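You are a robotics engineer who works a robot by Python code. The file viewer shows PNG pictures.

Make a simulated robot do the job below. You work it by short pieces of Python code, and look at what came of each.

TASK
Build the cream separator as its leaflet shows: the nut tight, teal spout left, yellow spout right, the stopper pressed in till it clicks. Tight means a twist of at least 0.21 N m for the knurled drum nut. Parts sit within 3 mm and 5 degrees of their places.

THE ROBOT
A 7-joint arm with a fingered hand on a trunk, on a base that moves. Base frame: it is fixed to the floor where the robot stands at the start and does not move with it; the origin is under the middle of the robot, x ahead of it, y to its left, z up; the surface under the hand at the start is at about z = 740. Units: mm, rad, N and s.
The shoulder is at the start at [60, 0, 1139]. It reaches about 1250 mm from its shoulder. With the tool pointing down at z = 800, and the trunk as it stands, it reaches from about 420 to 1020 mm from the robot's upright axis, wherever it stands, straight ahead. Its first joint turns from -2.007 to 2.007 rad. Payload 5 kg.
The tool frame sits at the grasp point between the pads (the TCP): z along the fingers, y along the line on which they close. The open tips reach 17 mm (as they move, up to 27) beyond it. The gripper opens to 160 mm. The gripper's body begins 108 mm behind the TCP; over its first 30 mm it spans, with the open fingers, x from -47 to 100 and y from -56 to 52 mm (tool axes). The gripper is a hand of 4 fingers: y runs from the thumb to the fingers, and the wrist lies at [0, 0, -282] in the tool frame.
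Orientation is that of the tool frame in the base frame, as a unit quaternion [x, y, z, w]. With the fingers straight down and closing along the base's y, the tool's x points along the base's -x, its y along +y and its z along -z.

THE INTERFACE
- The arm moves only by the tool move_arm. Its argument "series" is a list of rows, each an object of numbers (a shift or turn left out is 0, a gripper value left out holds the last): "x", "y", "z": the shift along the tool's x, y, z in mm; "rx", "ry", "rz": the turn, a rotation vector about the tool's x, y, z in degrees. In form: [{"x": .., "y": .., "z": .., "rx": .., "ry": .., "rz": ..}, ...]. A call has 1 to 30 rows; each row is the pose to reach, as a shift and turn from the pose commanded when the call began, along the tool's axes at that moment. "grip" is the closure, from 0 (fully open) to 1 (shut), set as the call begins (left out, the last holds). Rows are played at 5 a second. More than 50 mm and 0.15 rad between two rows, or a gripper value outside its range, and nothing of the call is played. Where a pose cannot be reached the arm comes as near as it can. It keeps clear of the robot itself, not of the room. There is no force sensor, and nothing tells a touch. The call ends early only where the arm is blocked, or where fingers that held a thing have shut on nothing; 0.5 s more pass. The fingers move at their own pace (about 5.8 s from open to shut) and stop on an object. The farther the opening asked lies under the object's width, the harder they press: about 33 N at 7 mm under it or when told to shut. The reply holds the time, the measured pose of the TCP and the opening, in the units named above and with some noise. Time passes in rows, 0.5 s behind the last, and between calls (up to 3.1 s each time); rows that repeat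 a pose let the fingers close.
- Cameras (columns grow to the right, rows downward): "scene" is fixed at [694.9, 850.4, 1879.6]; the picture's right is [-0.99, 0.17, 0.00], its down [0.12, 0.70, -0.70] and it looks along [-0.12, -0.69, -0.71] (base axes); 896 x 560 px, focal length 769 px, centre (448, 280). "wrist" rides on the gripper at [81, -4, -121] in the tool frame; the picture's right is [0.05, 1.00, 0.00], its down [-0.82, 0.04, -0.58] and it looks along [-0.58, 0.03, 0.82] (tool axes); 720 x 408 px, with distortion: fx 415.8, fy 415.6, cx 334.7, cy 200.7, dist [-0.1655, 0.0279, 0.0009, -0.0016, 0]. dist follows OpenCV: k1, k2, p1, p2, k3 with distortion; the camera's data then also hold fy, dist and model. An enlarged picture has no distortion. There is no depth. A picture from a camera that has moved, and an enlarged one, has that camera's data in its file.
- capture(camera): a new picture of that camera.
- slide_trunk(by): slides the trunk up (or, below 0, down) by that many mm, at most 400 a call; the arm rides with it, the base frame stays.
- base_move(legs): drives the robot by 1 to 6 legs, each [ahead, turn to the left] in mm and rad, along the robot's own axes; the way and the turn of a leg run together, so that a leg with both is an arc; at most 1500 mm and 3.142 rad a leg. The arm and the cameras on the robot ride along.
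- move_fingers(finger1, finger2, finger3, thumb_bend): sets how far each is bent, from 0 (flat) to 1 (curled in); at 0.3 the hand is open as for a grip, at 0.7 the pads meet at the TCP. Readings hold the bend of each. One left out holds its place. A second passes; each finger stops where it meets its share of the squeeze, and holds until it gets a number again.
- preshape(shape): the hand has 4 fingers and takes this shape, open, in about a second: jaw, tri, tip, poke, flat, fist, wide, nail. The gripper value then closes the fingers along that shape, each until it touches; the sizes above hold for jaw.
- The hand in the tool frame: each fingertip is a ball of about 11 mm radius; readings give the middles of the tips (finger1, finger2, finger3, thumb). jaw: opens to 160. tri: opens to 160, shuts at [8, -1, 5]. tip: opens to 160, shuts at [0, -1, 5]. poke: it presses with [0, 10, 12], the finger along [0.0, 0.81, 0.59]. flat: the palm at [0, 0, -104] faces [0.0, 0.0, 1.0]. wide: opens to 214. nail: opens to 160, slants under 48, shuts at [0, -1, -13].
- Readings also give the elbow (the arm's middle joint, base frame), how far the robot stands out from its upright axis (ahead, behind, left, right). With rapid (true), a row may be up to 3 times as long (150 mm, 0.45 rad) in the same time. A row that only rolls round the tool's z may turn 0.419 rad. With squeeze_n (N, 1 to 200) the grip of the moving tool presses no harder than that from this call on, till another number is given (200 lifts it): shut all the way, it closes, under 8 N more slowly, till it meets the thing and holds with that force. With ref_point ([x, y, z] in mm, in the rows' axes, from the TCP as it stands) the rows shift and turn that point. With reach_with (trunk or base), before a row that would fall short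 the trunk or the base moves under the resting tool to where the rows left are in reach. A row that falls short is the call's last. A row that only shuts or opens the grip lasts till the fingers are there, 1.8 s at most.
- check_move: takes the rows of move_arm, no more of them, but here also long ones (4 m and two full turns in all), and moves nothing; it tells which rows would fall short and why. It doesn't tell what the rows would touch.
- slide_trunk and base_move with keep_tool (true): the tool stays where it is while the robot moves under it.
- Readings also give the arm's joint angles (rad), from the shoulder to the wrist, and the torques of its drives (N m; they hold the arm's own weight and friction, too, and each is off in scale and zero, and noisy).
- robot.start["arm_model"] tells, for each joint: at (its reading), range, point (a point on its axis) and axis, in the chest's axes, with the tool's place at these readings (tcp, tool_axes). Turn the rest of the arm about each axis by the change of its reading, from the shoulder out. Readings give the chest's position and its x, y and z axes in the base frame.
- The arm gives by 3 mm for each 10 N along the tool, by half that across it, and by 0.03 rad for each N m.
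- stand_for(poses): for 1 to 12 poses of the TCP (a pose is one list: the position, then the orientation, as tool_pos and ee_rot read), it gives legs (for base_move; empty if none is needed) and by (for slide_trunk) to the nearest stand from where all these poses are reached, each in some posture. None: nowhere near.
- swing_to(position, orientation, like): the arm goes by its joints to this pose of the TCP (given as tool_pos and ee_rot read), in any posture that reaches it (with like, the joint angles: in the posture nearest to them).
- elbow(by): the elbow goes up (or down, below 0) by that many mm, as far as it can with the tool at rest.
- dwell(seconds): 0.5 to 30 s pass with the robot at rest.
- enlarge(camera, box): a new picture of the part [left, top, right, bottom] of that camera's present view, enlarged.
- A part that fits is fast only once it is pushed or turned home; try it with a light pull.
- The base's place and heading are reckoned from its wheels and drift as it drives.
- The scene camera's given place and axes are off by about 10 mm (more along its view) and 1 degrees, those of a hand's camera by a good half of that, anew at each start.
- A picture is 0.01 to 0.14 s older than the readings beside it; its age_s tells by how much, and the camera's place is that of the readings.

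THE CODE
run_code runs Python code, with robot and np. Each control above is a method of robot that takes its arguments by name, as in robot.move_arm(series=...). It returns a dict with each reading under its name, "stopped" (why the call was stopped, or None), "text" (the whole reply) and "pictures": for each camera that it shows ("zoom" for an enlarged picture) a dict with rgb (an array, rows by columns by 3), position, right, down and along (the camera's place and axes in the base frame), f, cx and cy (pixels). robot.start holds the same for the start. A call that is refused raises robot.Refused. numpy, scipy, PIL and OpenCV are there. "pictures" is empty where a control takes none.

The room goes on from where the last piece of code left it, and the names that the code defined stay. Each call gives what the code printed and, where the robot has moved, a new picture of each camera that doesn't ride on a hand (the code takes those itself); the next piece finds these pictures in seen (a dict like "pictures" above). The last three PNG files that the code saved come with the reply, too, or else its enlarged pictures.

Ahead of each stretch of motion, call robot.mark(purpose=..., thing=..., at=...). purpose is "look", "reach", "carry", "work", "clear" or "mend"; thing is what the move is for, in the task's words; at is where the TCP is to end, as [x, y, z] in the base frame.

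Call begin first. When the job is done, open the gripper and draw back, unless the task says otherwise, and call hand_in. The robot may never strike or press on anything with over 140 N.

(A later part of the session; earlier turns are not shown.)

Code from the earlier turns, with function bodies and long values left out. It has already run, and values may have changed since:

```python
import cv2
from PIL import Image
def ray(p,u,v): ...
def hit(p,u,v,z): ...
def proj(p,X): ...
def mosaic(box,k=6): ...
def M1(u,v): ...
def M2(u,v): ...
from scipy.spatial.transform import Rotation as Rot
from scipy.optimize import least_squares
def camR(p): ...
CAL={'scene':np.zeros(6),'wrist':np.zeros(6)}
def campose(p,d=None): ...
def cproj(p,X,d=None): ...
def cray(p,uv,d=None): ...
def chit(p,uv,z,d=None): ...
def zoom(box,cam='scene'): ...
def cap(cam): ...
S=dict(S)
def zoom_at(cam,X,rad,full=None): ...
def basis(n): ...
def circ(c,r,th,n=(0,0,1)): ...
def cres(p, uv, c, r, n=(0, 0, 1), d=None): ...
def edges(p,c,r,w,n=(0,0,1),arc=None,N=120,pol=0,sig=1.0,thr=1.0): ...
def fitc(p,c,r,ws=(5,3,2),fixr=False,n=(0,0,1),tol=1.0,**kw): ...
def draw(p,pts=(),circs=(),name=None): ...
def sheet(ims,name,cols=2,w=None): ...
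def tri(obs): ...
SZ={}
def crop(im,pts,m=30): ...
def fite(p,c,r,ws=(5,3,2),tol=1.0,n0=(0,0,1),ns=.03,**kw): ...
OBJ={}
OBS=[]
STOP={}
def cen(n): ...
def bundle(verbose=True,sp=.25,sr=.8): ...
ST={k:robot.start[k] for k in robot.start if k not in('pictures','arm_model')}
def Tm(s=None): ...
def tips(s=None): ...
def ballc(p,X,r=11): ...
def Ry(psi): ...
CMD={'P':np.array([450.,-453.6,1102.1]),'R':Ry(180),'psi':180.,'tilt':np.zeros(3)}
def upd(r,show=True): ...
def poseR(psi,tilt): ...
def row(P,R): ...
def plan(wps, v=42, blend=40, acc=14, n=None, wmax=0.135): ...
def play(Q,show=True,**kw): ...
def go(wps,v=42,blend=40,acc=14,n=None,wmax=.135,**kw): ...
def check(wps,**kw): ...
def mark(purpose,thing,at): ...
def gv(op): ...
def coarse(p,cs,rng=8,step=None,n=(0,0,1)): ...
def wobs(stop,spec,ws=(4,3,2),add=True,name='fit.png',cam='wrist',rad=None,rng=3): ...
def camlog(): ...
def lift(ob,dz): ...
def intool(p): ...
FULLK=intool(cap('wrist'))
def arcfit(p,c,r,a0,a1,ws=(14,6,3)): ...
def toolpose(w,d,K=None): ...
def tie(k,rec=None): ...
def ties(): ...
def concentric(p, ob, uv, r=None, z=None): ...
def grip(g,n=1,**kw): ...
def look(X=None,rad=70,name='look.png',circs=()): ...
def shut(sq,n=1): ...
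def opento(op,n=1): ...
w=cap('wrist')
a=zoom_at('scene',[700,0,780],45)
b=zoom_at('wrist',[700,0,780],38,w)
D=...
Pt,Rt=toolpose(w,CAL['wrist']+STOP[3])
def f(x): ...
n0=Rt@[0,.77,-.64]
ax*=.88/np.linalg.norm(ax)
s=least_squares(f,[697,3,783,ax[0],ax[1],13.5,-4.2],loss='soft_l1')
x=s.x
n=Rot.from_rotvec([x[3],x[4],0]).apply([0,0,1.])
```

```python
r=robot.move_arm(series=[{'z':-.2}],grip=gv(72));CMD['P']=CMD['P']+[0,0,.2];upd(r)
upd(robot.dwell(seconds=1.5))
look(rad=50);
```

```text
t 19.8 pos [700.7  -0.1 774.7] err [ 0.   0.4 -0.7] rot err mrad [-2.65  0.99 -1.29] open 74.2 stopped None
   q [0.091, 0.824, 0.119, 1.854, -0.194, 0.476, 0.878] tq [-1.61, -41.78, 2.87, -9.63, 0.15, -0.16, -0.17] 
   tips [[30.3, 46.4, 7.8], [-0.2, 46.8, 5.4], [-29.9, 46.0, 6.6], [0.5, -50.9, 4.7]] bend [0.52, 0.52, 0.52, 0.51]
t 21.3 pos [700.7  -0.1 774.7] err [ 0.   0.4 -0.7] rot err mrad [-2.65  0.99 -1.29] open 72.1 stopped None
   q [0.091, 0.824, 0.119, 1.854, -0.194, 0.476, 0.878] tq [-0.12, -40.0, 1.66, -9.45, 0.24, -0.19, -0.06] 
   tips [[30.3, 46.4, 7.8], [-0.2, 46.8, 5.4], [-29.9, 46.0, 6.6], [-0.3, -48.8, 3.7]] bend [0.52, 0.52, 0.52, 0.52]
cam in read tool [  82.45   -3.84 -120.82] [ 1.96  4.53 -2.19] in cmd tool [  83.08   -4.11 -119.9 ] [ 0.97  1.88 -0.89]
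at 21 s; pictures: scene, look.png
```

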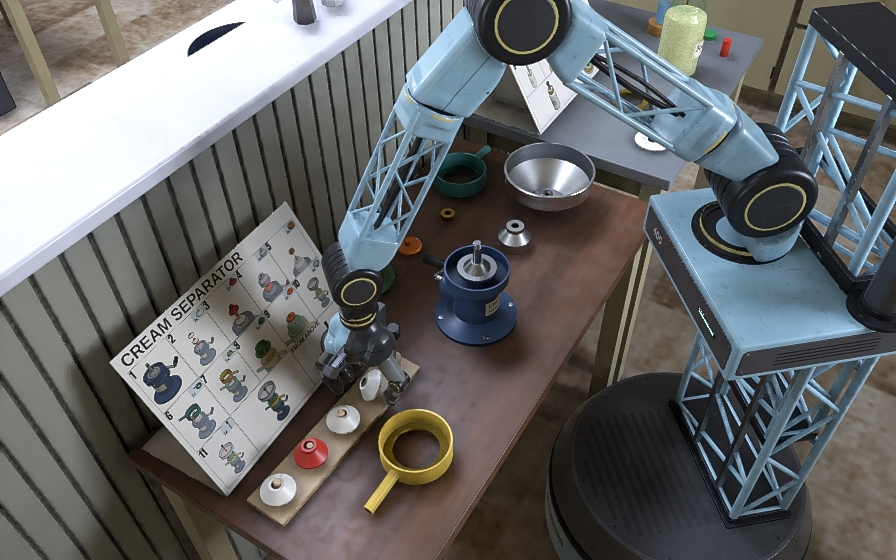

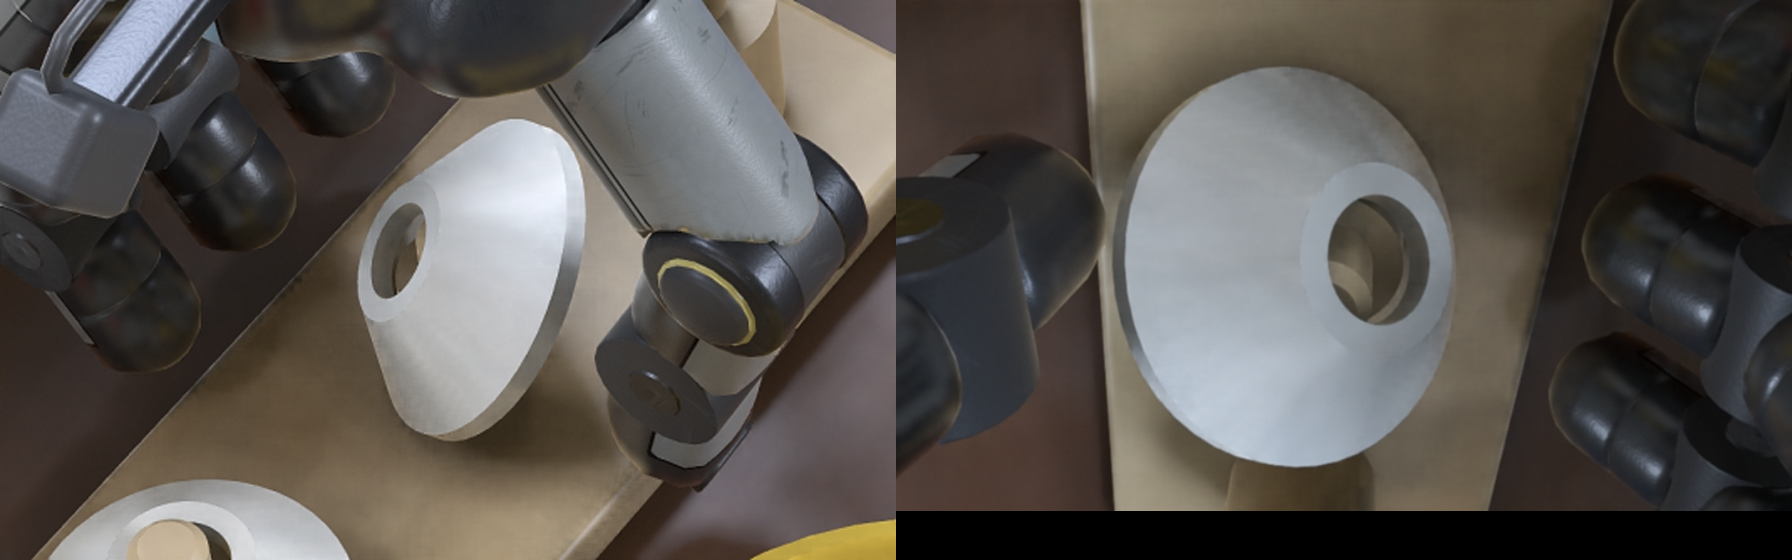

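```python
def nvec(x):return Rot.from_rotvec([x[3],x[4],0]).apply([0,0,1.])
def posefit(x,spec,ws=(6,3,2),name='fit.png',prior=(30,30,30,.5,.5),show=True):
    # spec: (picture, r, h, arc); x: centre, tilt vector
    x=np.array(x,float);x0=x.copy()
    for wd in ws:
        n=nvec(x);E=[edges(p,x[:3]+n*h,r,wd,n=n,arc=arc,sig=1.0 if p['cam']=='scene' else 1.3) for p,r,h,arc in spec]
        def fl(x):
            n=nvec(x);return [cres(p,uv,x[:3]+n*h,r,n) for (p,r,h,arc),uv in zip(spec,E)]
        for sc in (wd/2,.5):x=least_squares(lambda x:np.r_[np.concatenate(fl(x)),(x-x0)/prior*.3],x,loss='cauchy',f_scale=sc,x_scale=[1,1,1,.03,.03]).x
    e=fl(x)
    if show:print('inliers',[(int((abs(k)<1).sum()),len(k)) for k in e])
    ps=[];[ps.append(s[0]) for s in spec if not any(s[0] is q for q in ps)]
    if name:sheet([draw(p,[uv[abs(k)<1] for s,uv,k in zip(spec,E,e) if s[0] is p]) for p in ps],name,2)
    return x
w=cap('wrist');a=zoom_at('scene',Tm()[0],50);b=zoom_at('wrist',Tm()[0],37.5,w);b['extra']=STOP[3]
k=720/896
D=[(a,13,16,[(358,270),(385,321),(440,220),(415,180)]),(a,8.75,16,[(372,265),(388,298),(426,230),(410,203)]),(a,29,0,[(520,119),(566,215),(440,437),(505,360)]),
(b,13,16,(np.array([(1301,255),(1375,162),(1452,260)])-[896,0])*k),(b,8.75,16,(np.array([(1327,255),(1375,194),(1429,258),(1380,324)])-[896,0])*k),(b,29,0,(np.array([(1126,250),(1290,67),(1300,466),(1200,430)])-[896,0])*k)]
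f=lambda x:np.concatenate([cres(p,np.array(uv,float),x[:3]+nvec(x)*h,r,nvec(x)) for p,r,h,uv in D])
x=least_squares(f,x[:5],loss='soft_l1').x
x=posefit(x,[(a,8.75,16.1,None),(a,13,16.1,None),(b,8.75,16.1,None),(b,13,16.1,None),(b,29,0,None)],ws=(3,2))
print(x,'centre in tool',Rt.T@(x[:3]-Pt),'n',Rt.T@nvec(x),np.degrees(np.arccos(nvec(x)[2])))
c=zoom_at('wrist',x[:3]+nvec(x)*14,14,w);c['extra']=STOP[3];d=zoom_at('scene',x[:3]+nvec(x)*14,14)
peg=np.array([701-2.8,-2.6+2.55])
cs=[(np.r_[peg,789],5),(np.r_[peg,787],7),(np.r_[peg,781],7),(np.r_[peg,781],12)]
sheet([c['rgb'],draw(c,circs=cs),draw(SZ['w1'],circs=[(q+[2.8,-2.55,0],r) for q,r in cs]),draw(d,circs=cs)],'b.png');print(Rt.T@(np.r_[peg,789]-Pt))
```

```text
inliers [(120, 120), (113, 116), (120, 120), (104, 111), (110, 116)]
[695.99   2.45 778.08   0.02   0.89] centre in tool [-0.76 -5.35 -4.07] n [ 0.49  0.6  -0.62] 51.21660008121077
[ -1.21  -2.   -14.97]
at 21 s; pictures: fit.png, b.png
```

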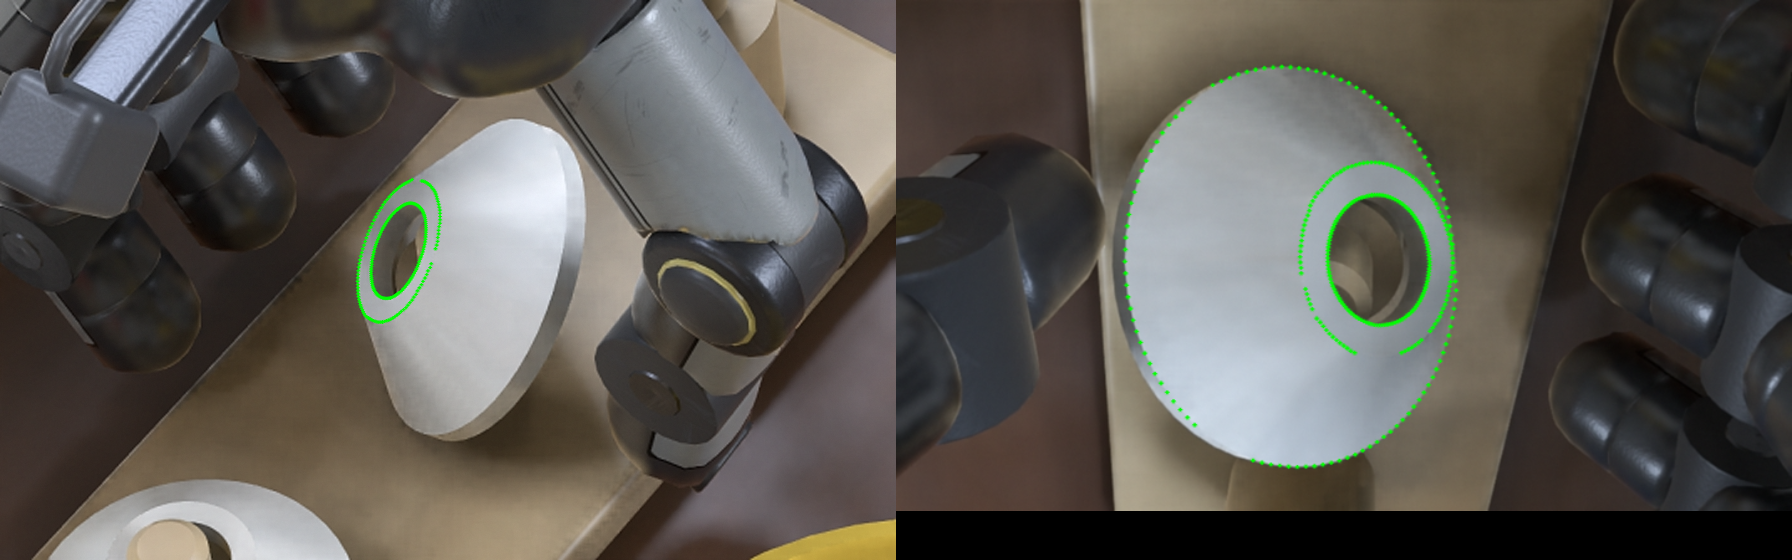

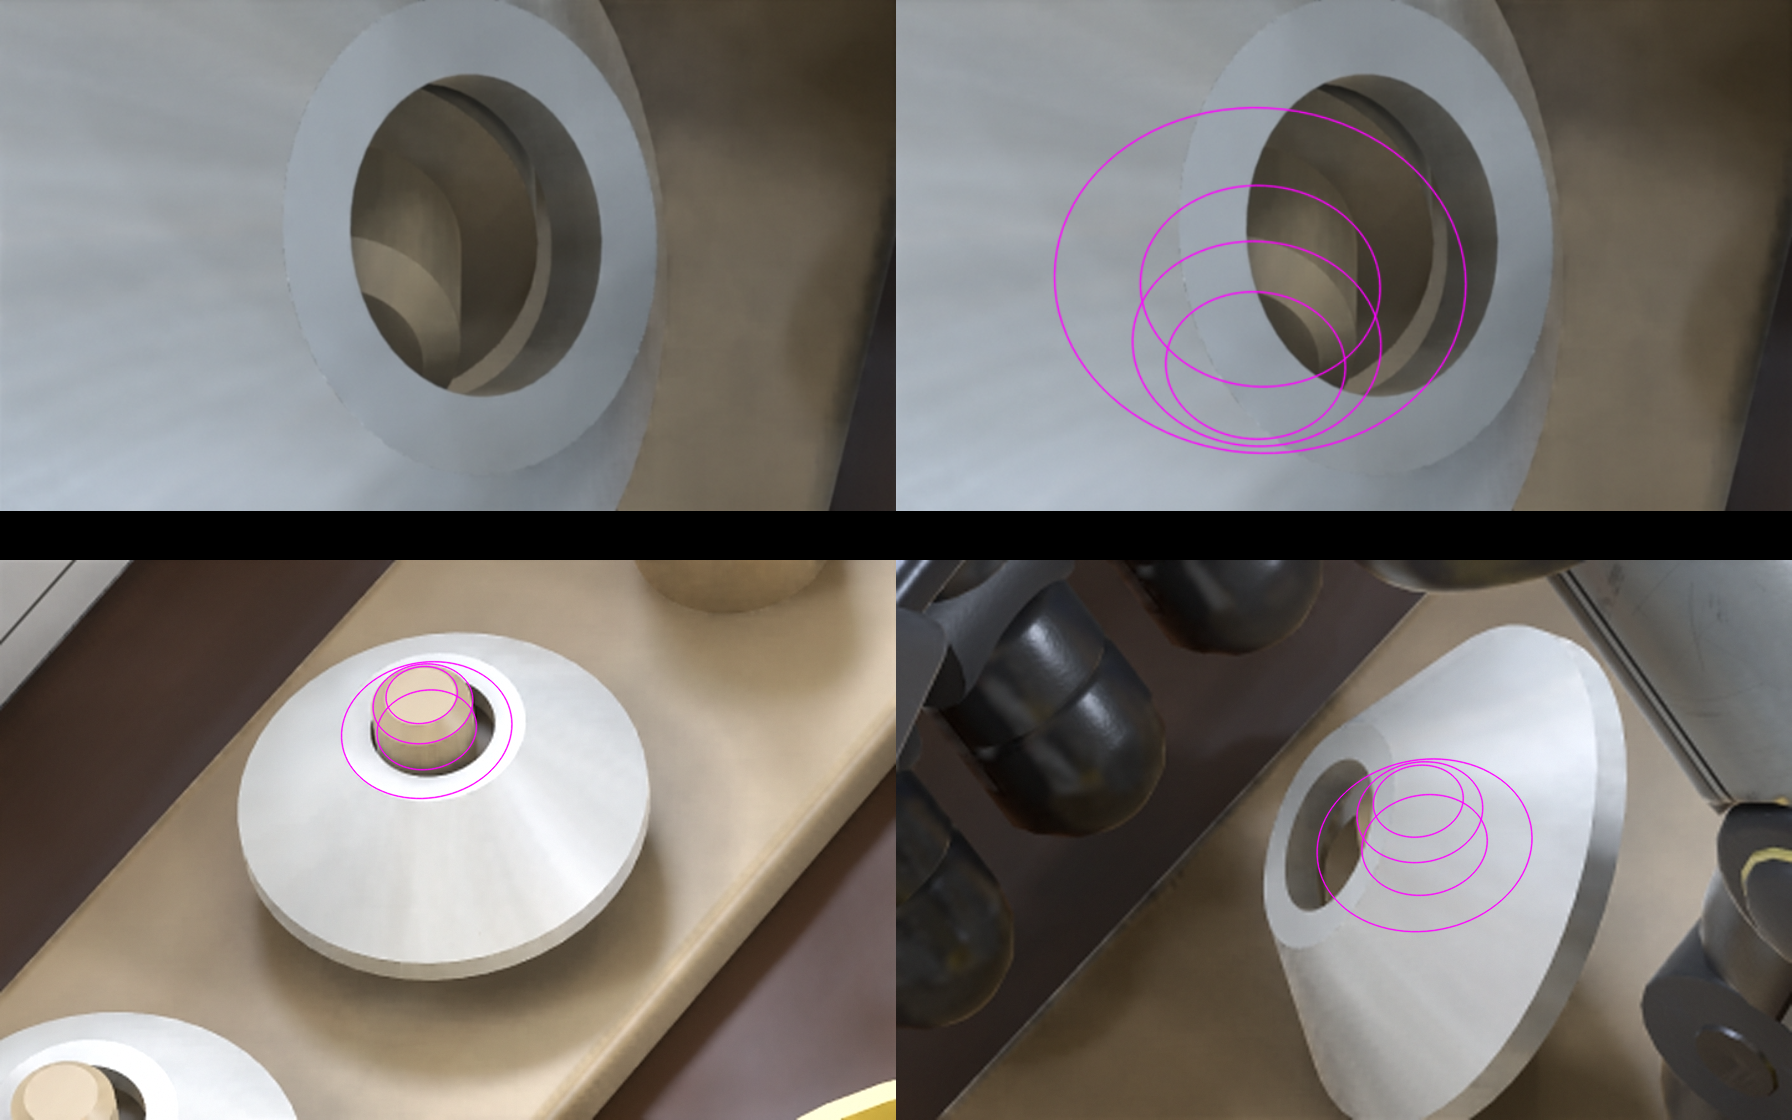

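```python
off=-Ry(49)@np.array([0,-49,4.])+[.4,-.2,.9]
th=lambda u,h:np.array([697.3+u,2.3,h])+off
mark('mend','first white disc',th(-28,788))
go([(CMD['P']+[0,0,55],49),(th(-12,826),49),(th(-13,815),49)],v=18,blend=12,acc=8,show=False)
go([(th(-13,812),49),(th(-18,805),49),(th(-24,795),49),(th(-28,788),49)],v=3.5,blend=3,acc=3)
look([697,1,778],rad=50);
```

```text
t 25.5 pos [706.4 -30.7 792.2] err [-0.28 -0.65 -0.7 ] rot err mrad [-3.48  2.81 -1.29] open 72.1 stopped None
   q [0.152, 0.803, 0.136, 1.841, -0.206, 0.515, 0.84] tq [-1.24, -41.45, 2.24, -9.95, -0.02, -0.12, -0.07] 
   tips [[30.3, 46.4, 7.8], [-0.2, 46.8, 5.4], [-29.9, 46.0, 6.6], [-0.3, -48.8, 3.7]] bend [0.52, 0.52, 0.52, 0.52]
cam in read tool [  81.66   -5.96 -121.17] [-0.58  3.88 -2.15] in cmd tool [  81.53   -5.66 -120.1 ] [-0.74 -0.59 -0.86]
at 26 s; pictures: scene, look.png
```

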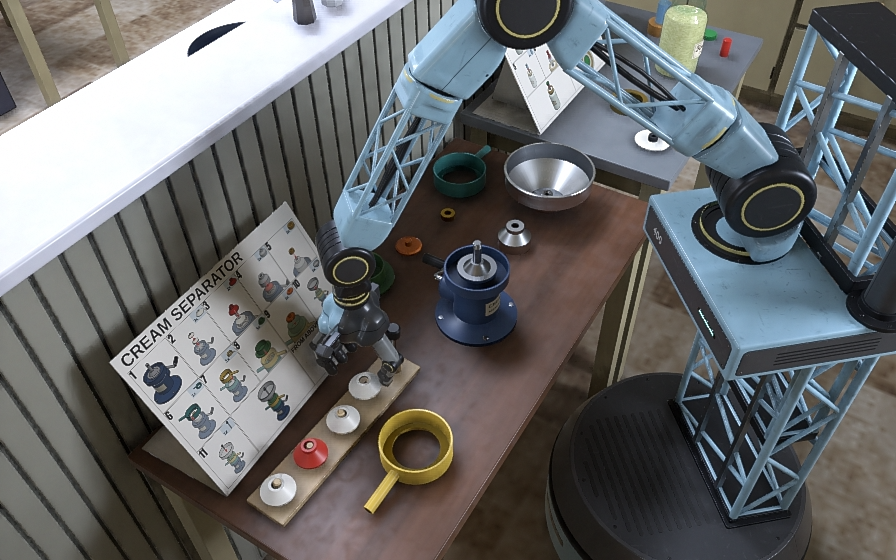

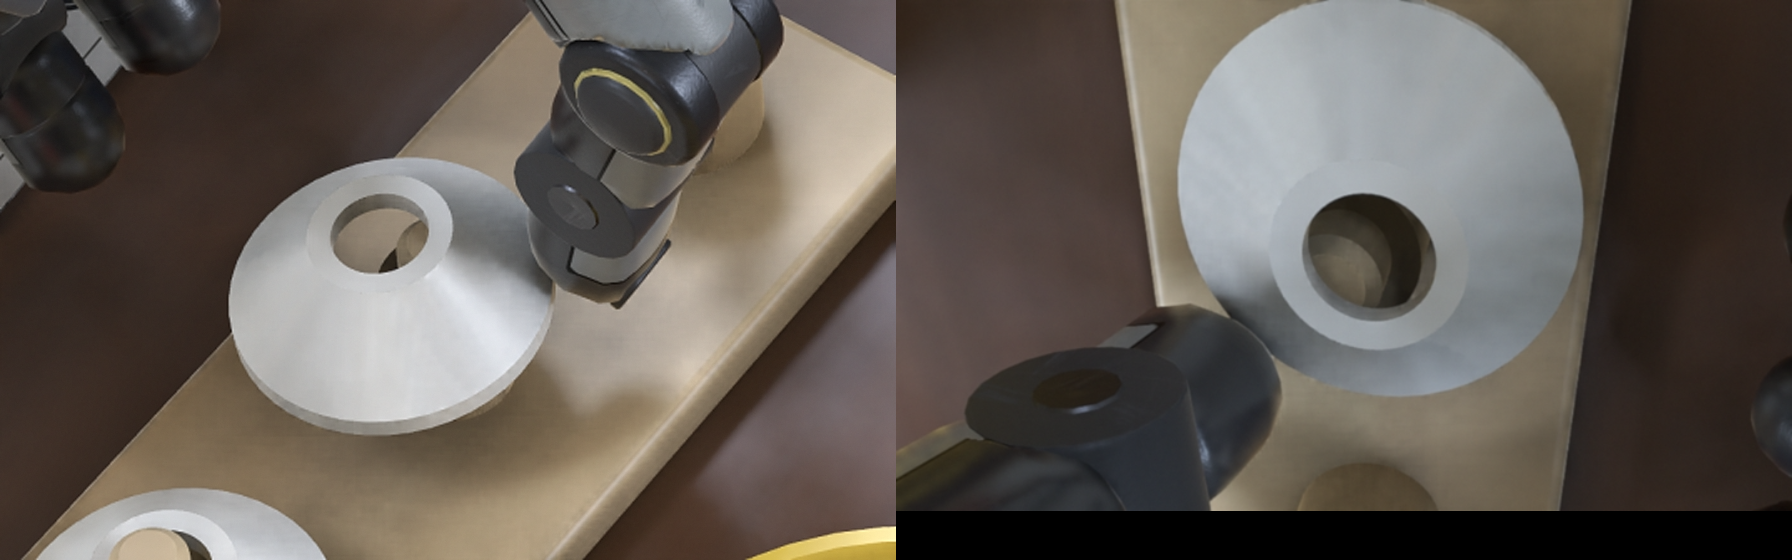

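```python
a,b=look([697,1,778],rad=50)
D=[(a,13,16,[(305,238),(453,225),(380,175),(378,292)]),(a,8.75,16,[(331,236),(428,232),(380,194),(378,274)]),(a,29,0,[(229,305),(400,157),(380,422)]),
(b,8.75,16,(np.array([(1302,258),(1367,194),(1436,258),(1370,321)])-[896,0])*k),(b,29,0,(np.array([(1178,180),(1583,205),(1400,396),(1290,15)])-[896,0])*k)]
x=least_squares(f,[705,2,780,0,0],loss='soft_l1').x;print(x)
x=posefit(x,[(a,8.75,16.1,None),(a,13,16.1,None),(a,29,0,None)],ws=(5,3,2));print(x)
x=posefit(x,[(b,8.75,16.1,None),(b,13,16.1,None),(b,29,0,None)],ws=(14,6,3,2));print(x,tips()[3])
_=wobs(None,[['w2_r','w2_i']],add=False,cam='scene',rng=6,name='y.png')
```

```text
cam in read tool [  81.66   -5.96 -121.17] [-0.58  3.88 -2.15] in cmd tool [  81.53   -5.66 -120.1 ] [-0.74 -0.59 -0.86]
[707.08   3.32 781.31  -0.     0.03]
inliers [(120, 120), (109, 116), (112, 119)]
[707.23   1.44 778.75  -0.     0.03]
inliers [(120, 120), (106, 106), (98, 108)]
[706.12   3.   779.61  -0.     0.03] [669.4    1.12 788.49]
w2_r shift [-2.13  1.92] dr 0.03 [ 0.01 -0.46] 60 0.1
w2_i shift [-2.11  1.93] dr -0.01 [-1.69 -1.36] 67 0.09
at 26 s; pictures: look.png, fit.png, y.png
```

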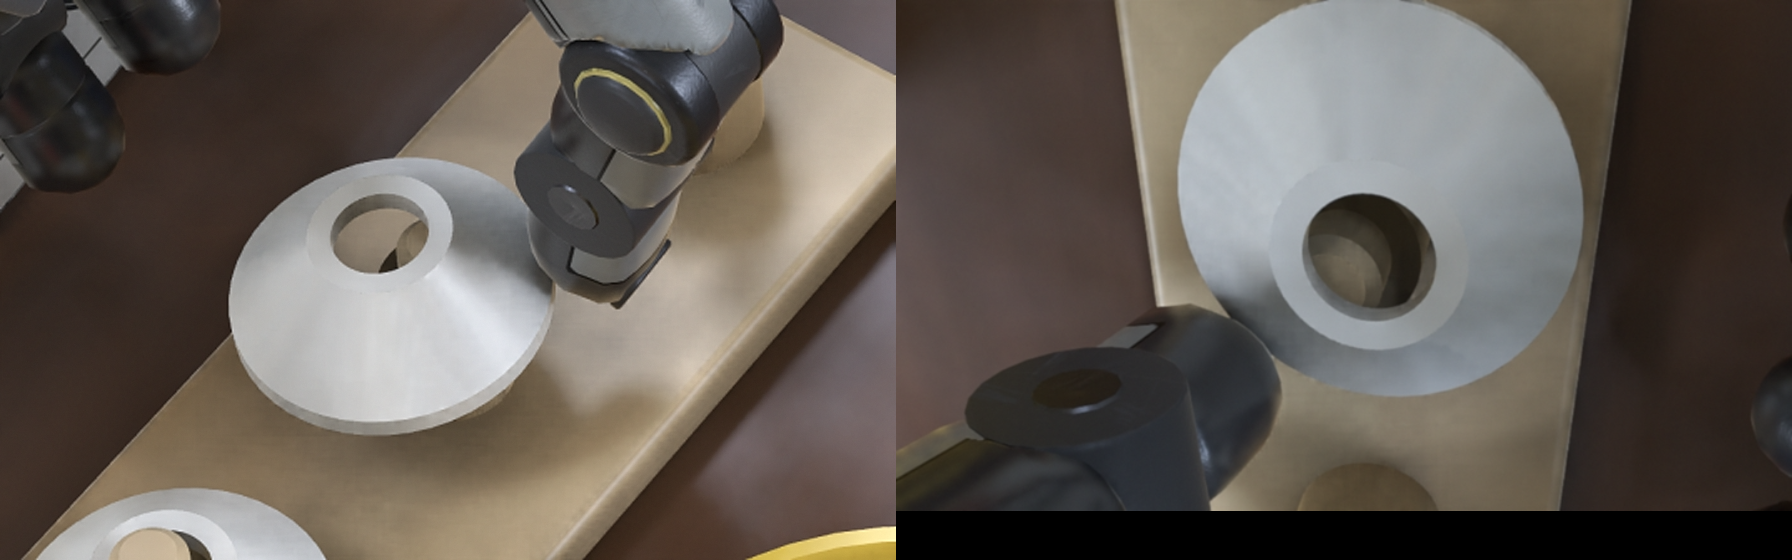

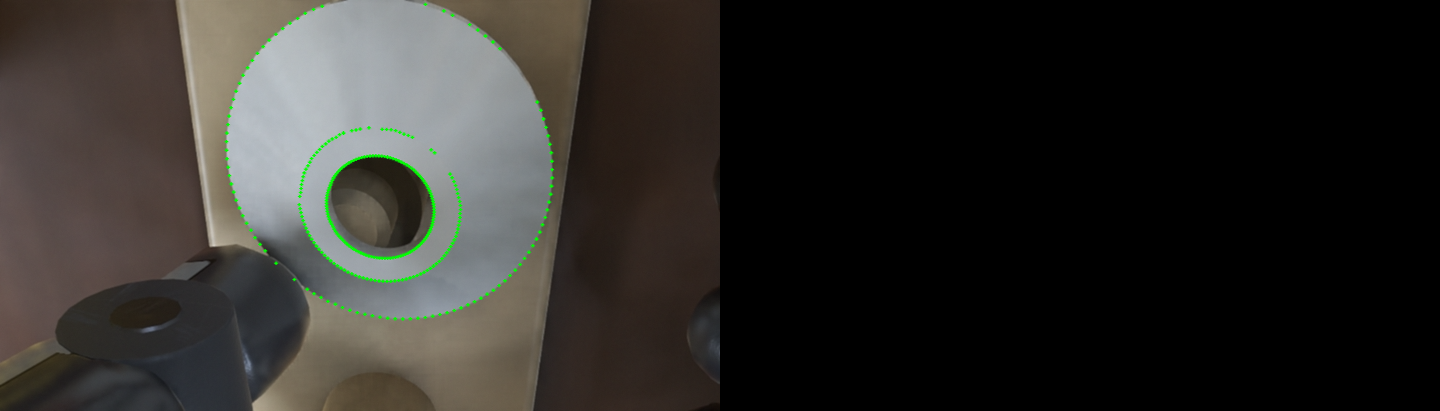

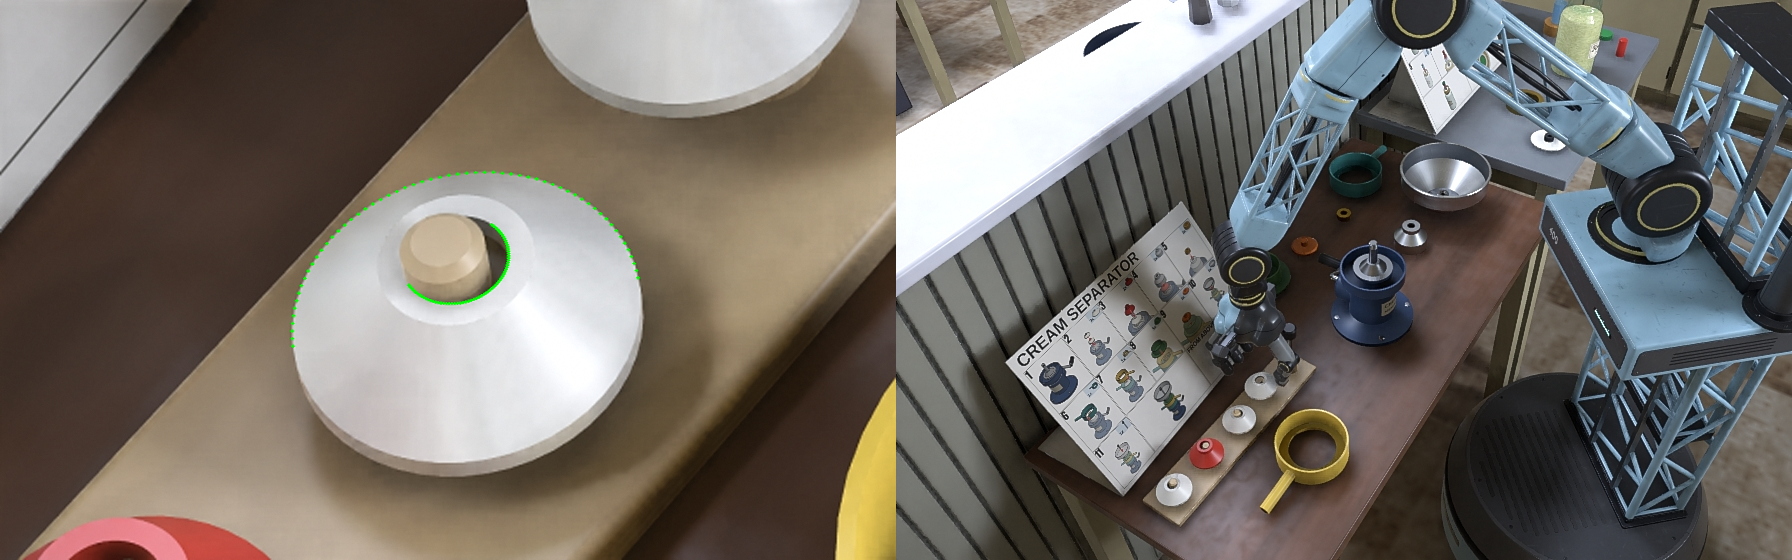

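```python
go([(th(-30,783.5),49),(th(-37,777.5),49)],v=2,blend=3,acc=2)
a,b=look([697,1,778],rad=50);
```

```text
t 27.5 pos [697.4 -30.  782.1] err [-0.28  0.05 -0.3 ] rot err mrad [-2.65  0.99 -1.29] open 72.1 stopped None
   q [0.147, 0.81, 0.129, 1.862, -0.208, 0.485, 0.841] tq [-0.75, -40.35, 2.79, -10.22, 0.16, -0.3, -0.15] 
   tips [[30.3, 46.4, 7.8], [-0.2, 46.8, 5.4], [-29.9, 46.0, 6.6], [-0.3, -48.8, 3.7]] bend [0.52, 0.52, 0.52, 0.52]
cam in read tool [  81.93   -4.44 -121.22] [ 1.57  5.16 -1.17] in cmd tool [  82.1   -4.7 -120.7] [0.58 2.51 0.12]
at 27 s; pictures: scene, look.png
```

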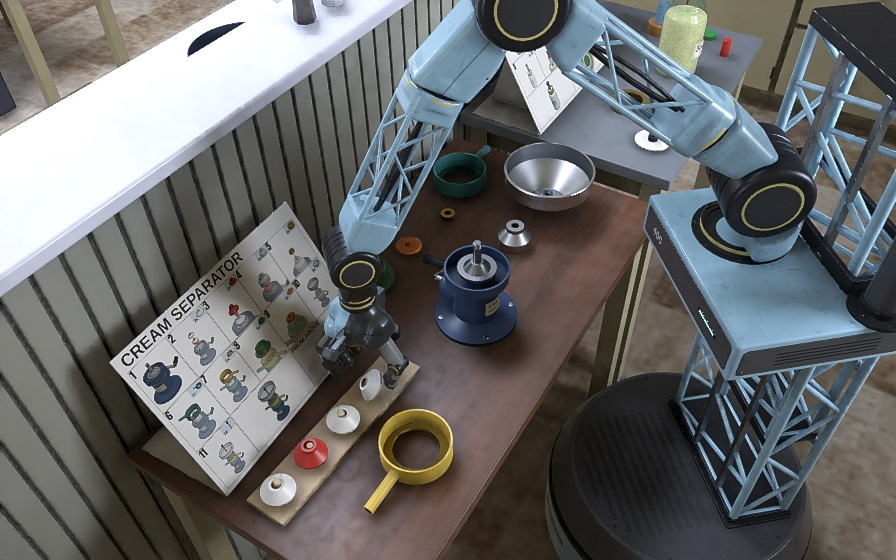

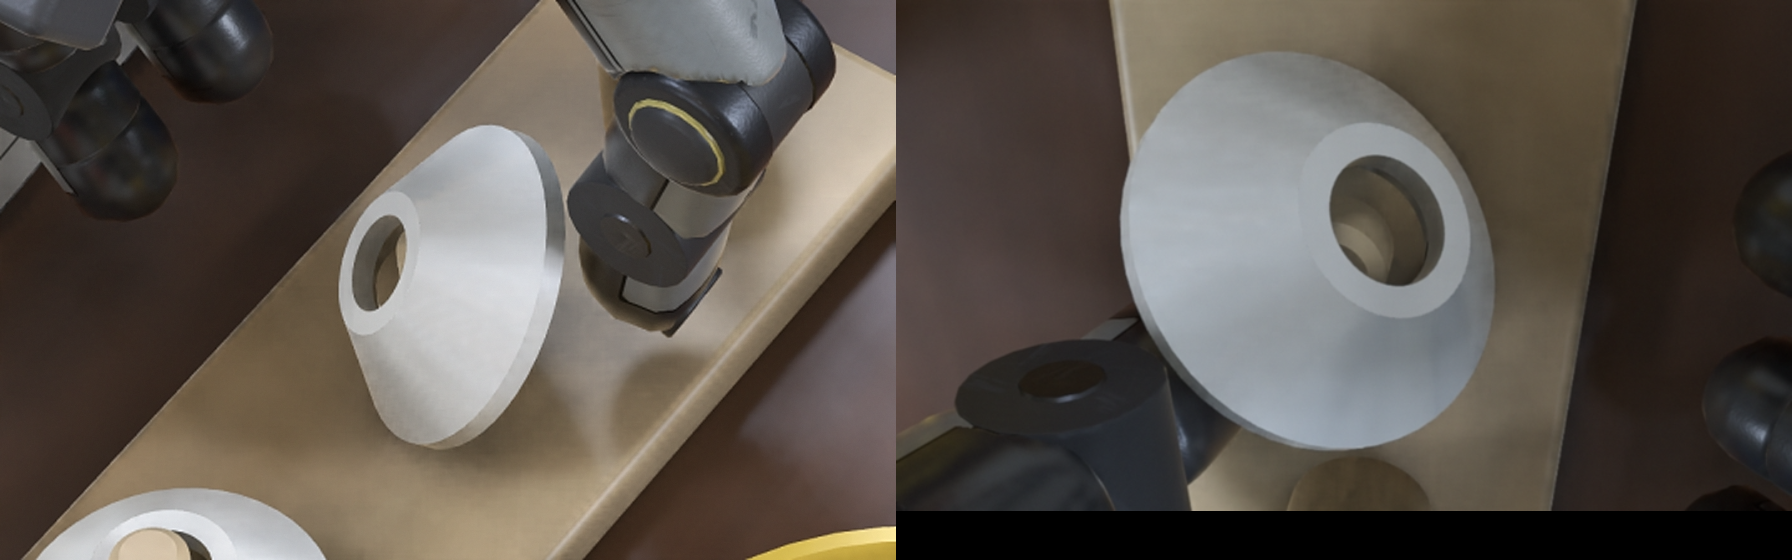

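```python
D=[(a,13,16,[(340,285),(420,235),(392,191),(365,335)]),(a,8.75,16,[(352,278),(406,245),(389,214),(368,311)]),(a,29,0,[(492,125),(547,220),(425,444),(505,360)]),
(b,8.75,16,(np.array([(1329,210),(1377,155),(1444,230),(1395,286)])-[896,0])*k),(b,29,0,(np.array([(1275,52),(1494,285),(1350,448),(1180,92)])-[896,0])*k)]
x=least_squares(f,[697,2,779,0,.8],loss='soft_l1').x
xa=posefit(x,[(a,8.75,16.1,None),(a,13,16.1,None),(a,29,0,[(0,180)])],ws=(8,5,3,2));print(xa,np.degrees(xa[3:]))
xb=posefit(x,[(b,8.75,16.1,None),(b,13,16.1,None),(b,29,0,None)],ws=(10,6,3,2));print(xb,np.degrees(xb[3:]))
# peg top from the three earlier views of the seated disc
ps=[SZ['w1']]+[o[0] for o in OBS if o[1]=='w1_i' and o[0]['cam']=='wrist']
y=np.array([701,-2.6,789,5.])
for wd in (5,3,2):
    E=[edges(p,y[:3],y[3],wd) for p in ps];y=least_squares(lambda y:np.concatenate([cres(p,uv,y[:3],y[3]) for p,uv in zip(ps,E)]),y,loss='cauchy').x
print('peg top',y)
w=cap('wrist');c2=zoom_at('wrist',xb[:3]+nvec(xb)*14,14,w)
sheet([crop(draw(p,circs=[(y[:3],y[3])]),[uv],35) for p,uv in zip(ps,E)]+[np.uint8(255*(q['rgb'][:,160:570]/255)**.6) for q in(c,c2)],'b.png',3,w=600)
```

```text
inliers [(120, 120), (112, 117), (60, 60)]
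[695.97   0.34 775.78  -0.04   0.91] [-2.15 52.1 ]
inliers [(120, 120), (116, 116), (114, 117)]
[695.62   2.6  777.59  -0.04   0.91] [-2.09 51.93]
peg top [701.06  -0.88 791.37   5.25]
at 27 s; pictures: fit.png, b.png
```

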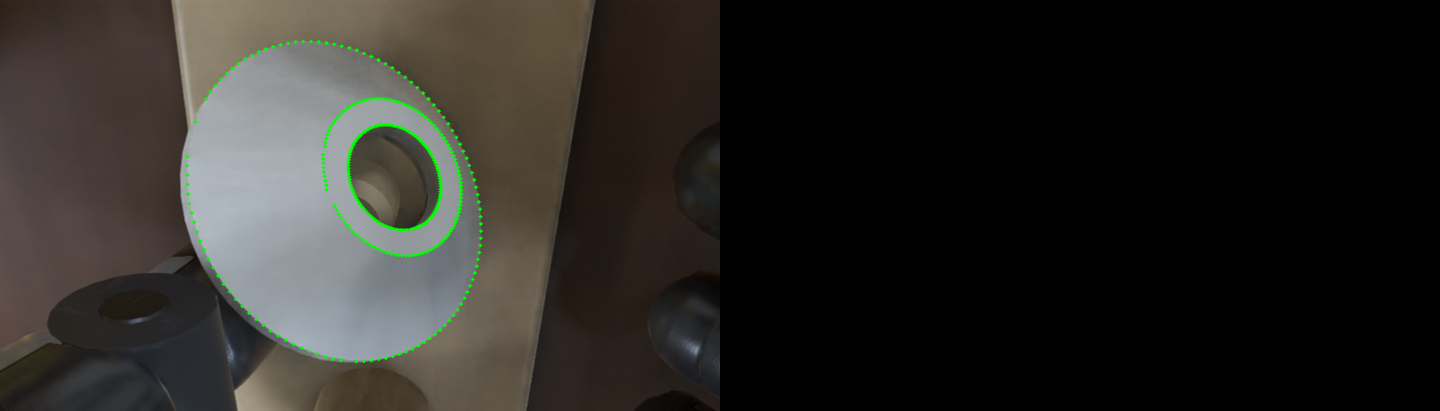

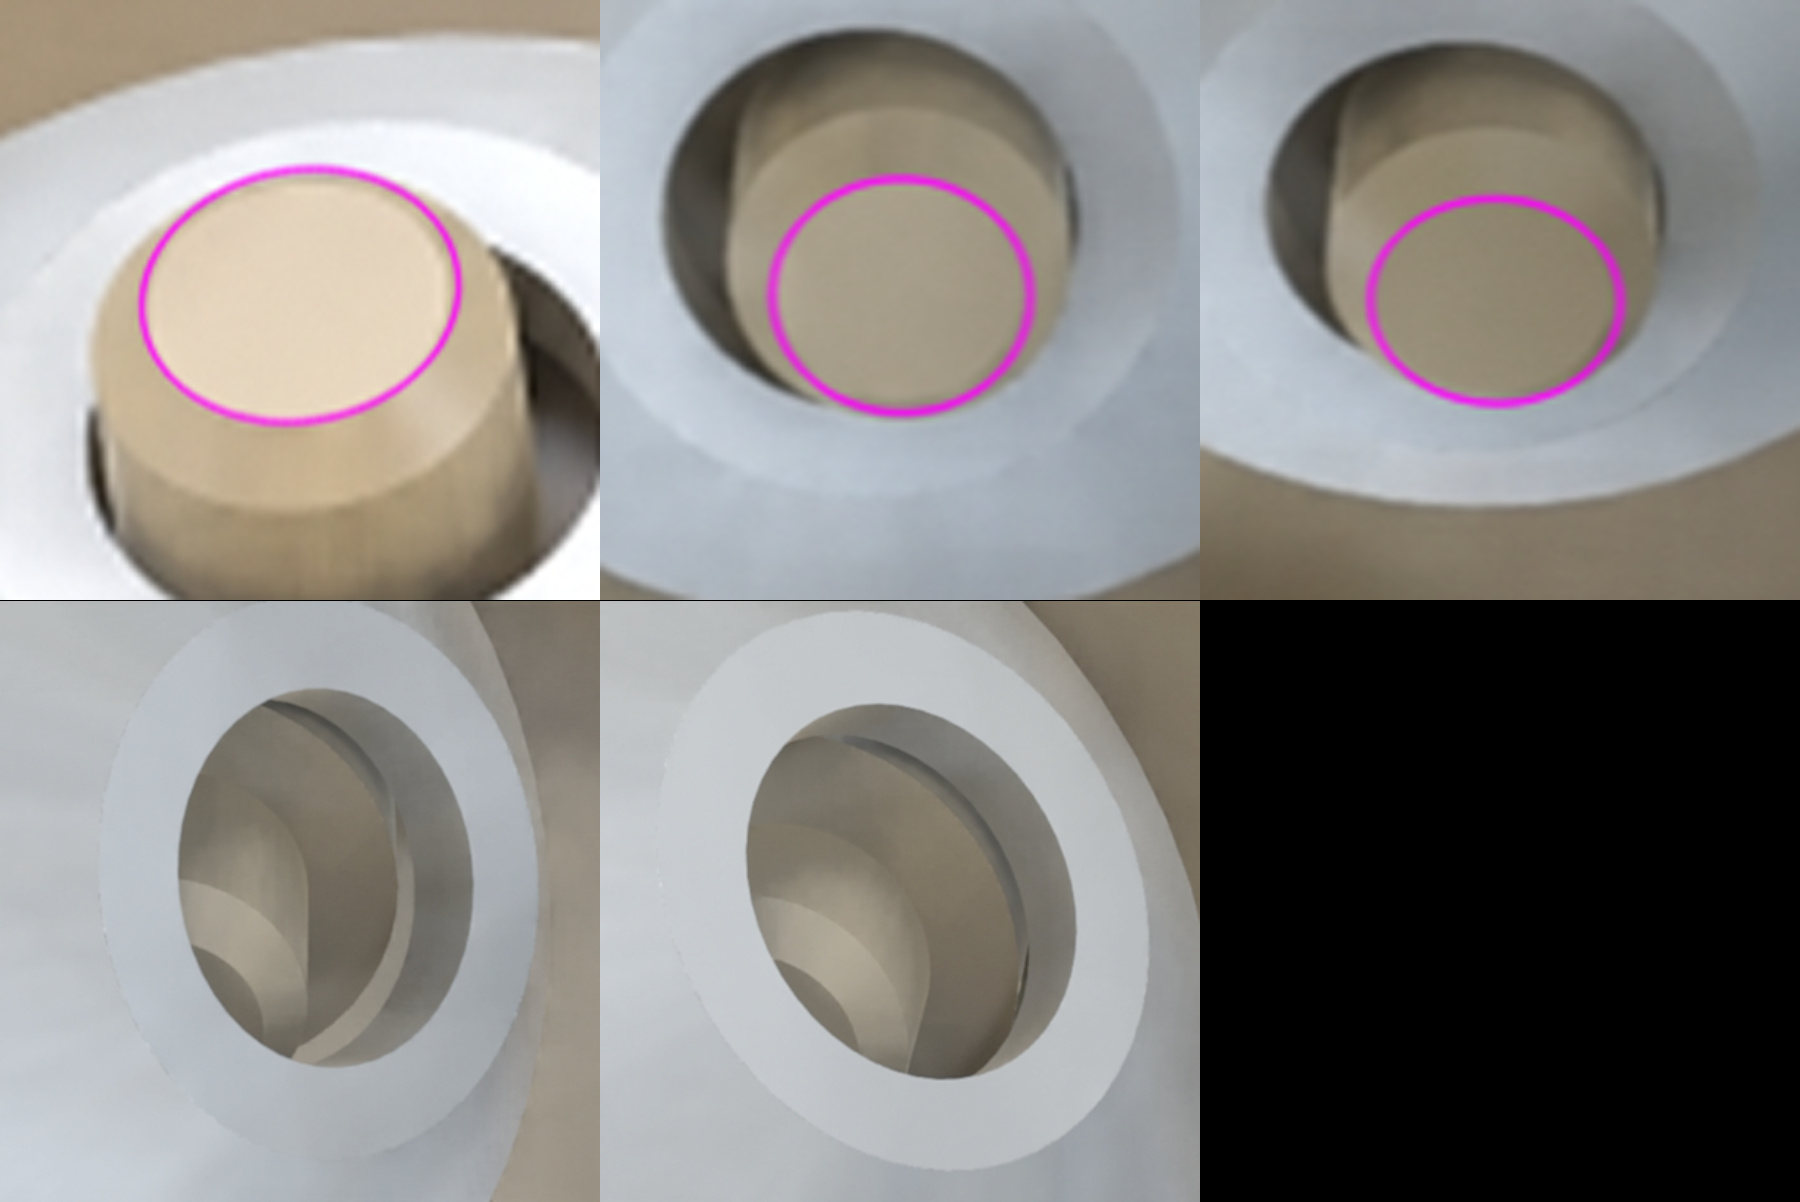

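```python
off3=-Ry(49)@np.array([-29.9,46.3,6.4])+[.4,-.2,.7]
f3=lambda u,h:np.array([698.25+u,1.8+.03*u,h])+off3
mark('mend','first white disc',f3(-5,803.3))
go([(CMD['P']+[-4,0,42],49),(f3(25,816),49),(f3(24,803.3),49),(f3(15,803.3),49)],v=18,blend=[15,12,4],acc=8,show=False)
go([(f3(-5,803.3),49)],v=3,acc=3)
a,b=look([697,1,778],rad=50);
```

```text
t 31.8 pos [679.5  55.3 808.2] err [ 1.18  0.91 -2.2 ] rot err mrad [-2.65  0.99 -1.29] open 72.2 stopped None
   q [0.002, 0.742, 0.115, 1.92, -0.169, 0.49, 0.949] tq [-0.43, -39.93, 1.45, -9.86, 0.19, 0.0, -0.06] 
   tips [[30.3, 46.4, 7.8], [-0.2, 46.8, 5.4], [-29.9, 46.0, 6.6], [-0.3, -48.8, 3.7]] bend [0.52, 0.52, 0.52, 0.52]
cam in read tool [  80.6    -4.88 -123.42] [ 4.36  3.72 -2.  ] in cmd tool [  82.4    -4.61 -121.  ] [ 3.37  1.07 -0.71]
at 32 s; pictures: scene, look.png
```

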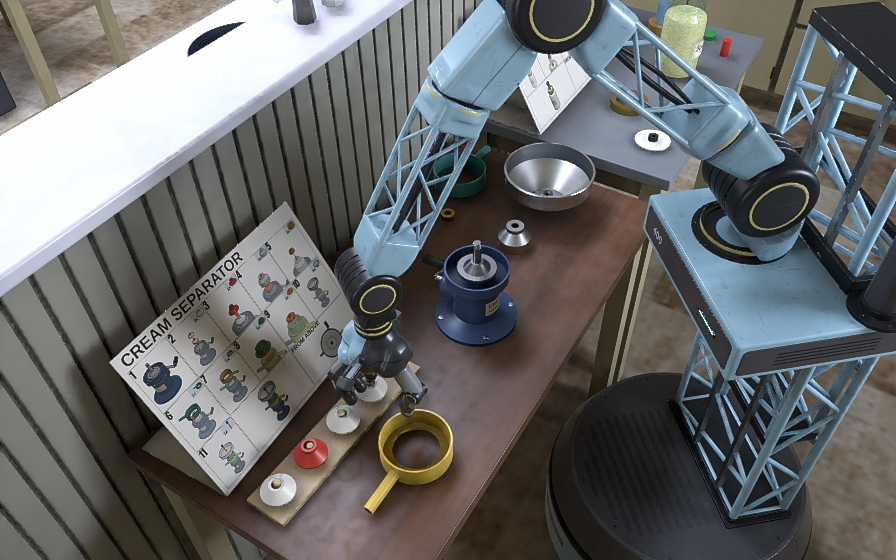

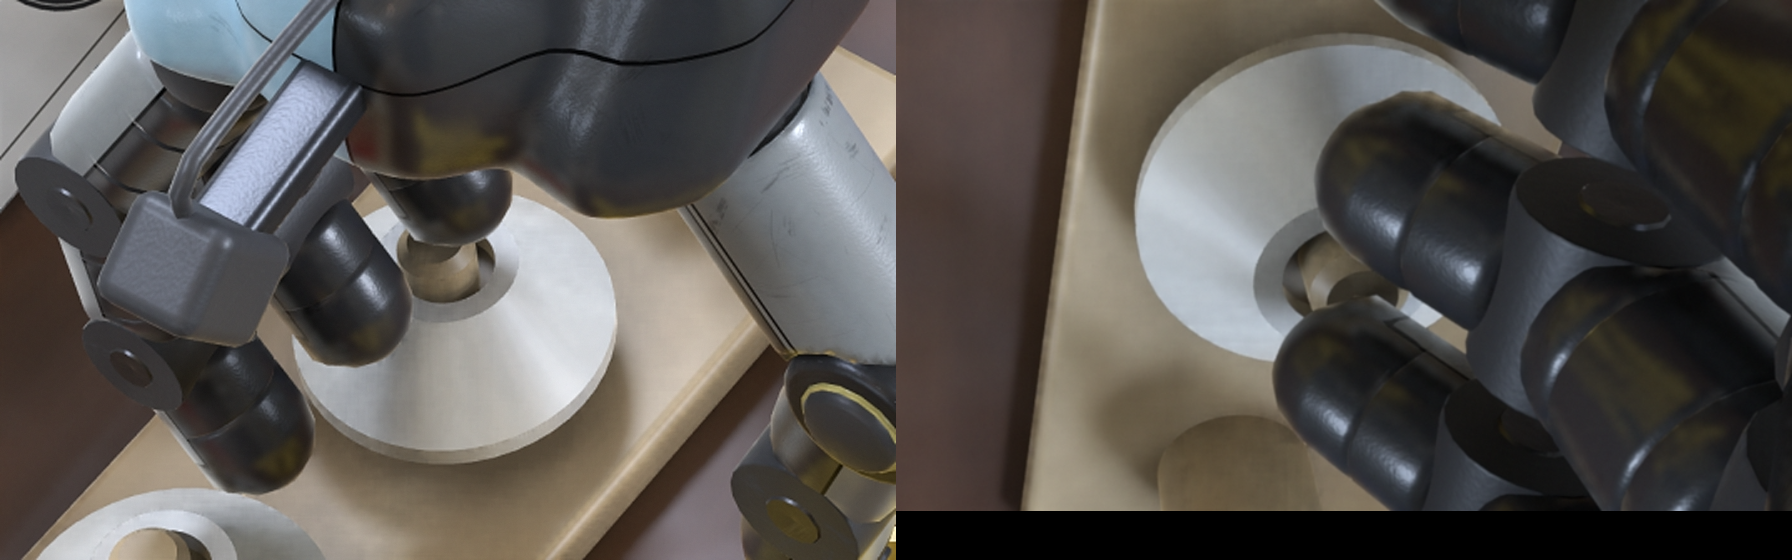

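```python
OBS_OLD=list(OBS)
xa=posefit([697,2,768.8,0,0],[(a,29,0,[(-50,150)]),(a,8.75,16.1,[(-30,120)])],prior=(30,30,.001,.5,.5));print(xa)
def inhand(x0,spec,rad=42,ws=(12,6,3,2),name='fit.png',show=True):
    # pose of a part in the tool frame, flipped so that z is up (x, -y, -z)
    F=np.diag([1,-1,-1.]);p=intool(zoom_at('wrist',F@np.array(x0[:3],float),rad,FULLK));o,R=campose(p)
    p.update(cam='Z',position=F@o,right=F@R[:,0],down=F@R[:,1],along=F@R[:,2])
    x=posefit(x0,[(p,)+s for s in spec],ws=ws,name=name,show=show);c=F@x[:3];n=F@nvec(x)
    if show:print('in tool: centre',c,'axis',n,'tilt deg %.1f'%np.degrees(np.arccos(-n[2])))
    return c,n
_campose=campose
def campose(p,d=None):
    return _campose(p,np.zeros(6) if p['cam']=='Z' else d)
WD=[(29,0,None),(8.75,16.1,None),(13,16.1,None)]
tgt=np.r_[xa[:2],775.0]+Ry(49)[:,1]*1.0
mark('mend','first white disc',tgt)
go([(CMD['P']+[0,0,9],49),(tgt+[0,0,42],49),(tgt,49)],v=16,blend=[8,18],acc=7,grip=gv(67),squeeze_n=6)
c,n=inhand([0,1,-6,0,0],WD);a,b=look(rad=50);
```

```text
inliers [(65, 66), (49, 49)]
[696.99   2.58 768.8   -0.    -0.  ]
t 33.8 pos [698.3   2.9 775.1] err [0.56 0.98 0.1 ] rot err mrad [-2.65  0.99 -1.29] open 67.8 stopped None
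   q [0.091, 0.82, 0.122, 1.861, -0.199, 0.473, 0.885] tq [0.15, -41.47, 2.47, -9.24, 0.13, -0.2, -0.15] 
   tips [[29.8, 43.3, 7.3], [-0.5, 43.3, 6.1], [-29.1, 44.4, 5.6], [-0.3, -46.9, 3.5]] bend [0.53, 0.53, 0.53, 0.53]
inliers [(115, 118), (95, 109), (109, 118)]
in tool: centre [ 0.51 -1.05  5.13] axis [-0.  0. -1.] tilt deg 0.1
cam in read tool [  80.11   -3.79 -119.32] [ 2.94  4.81 -3.48] in cmd tool [  81.54   -4.03 -119.2 ] [ 1.95  2.16 -2.19]
at 34 s; pictures: scene, fit.png, look.png
```

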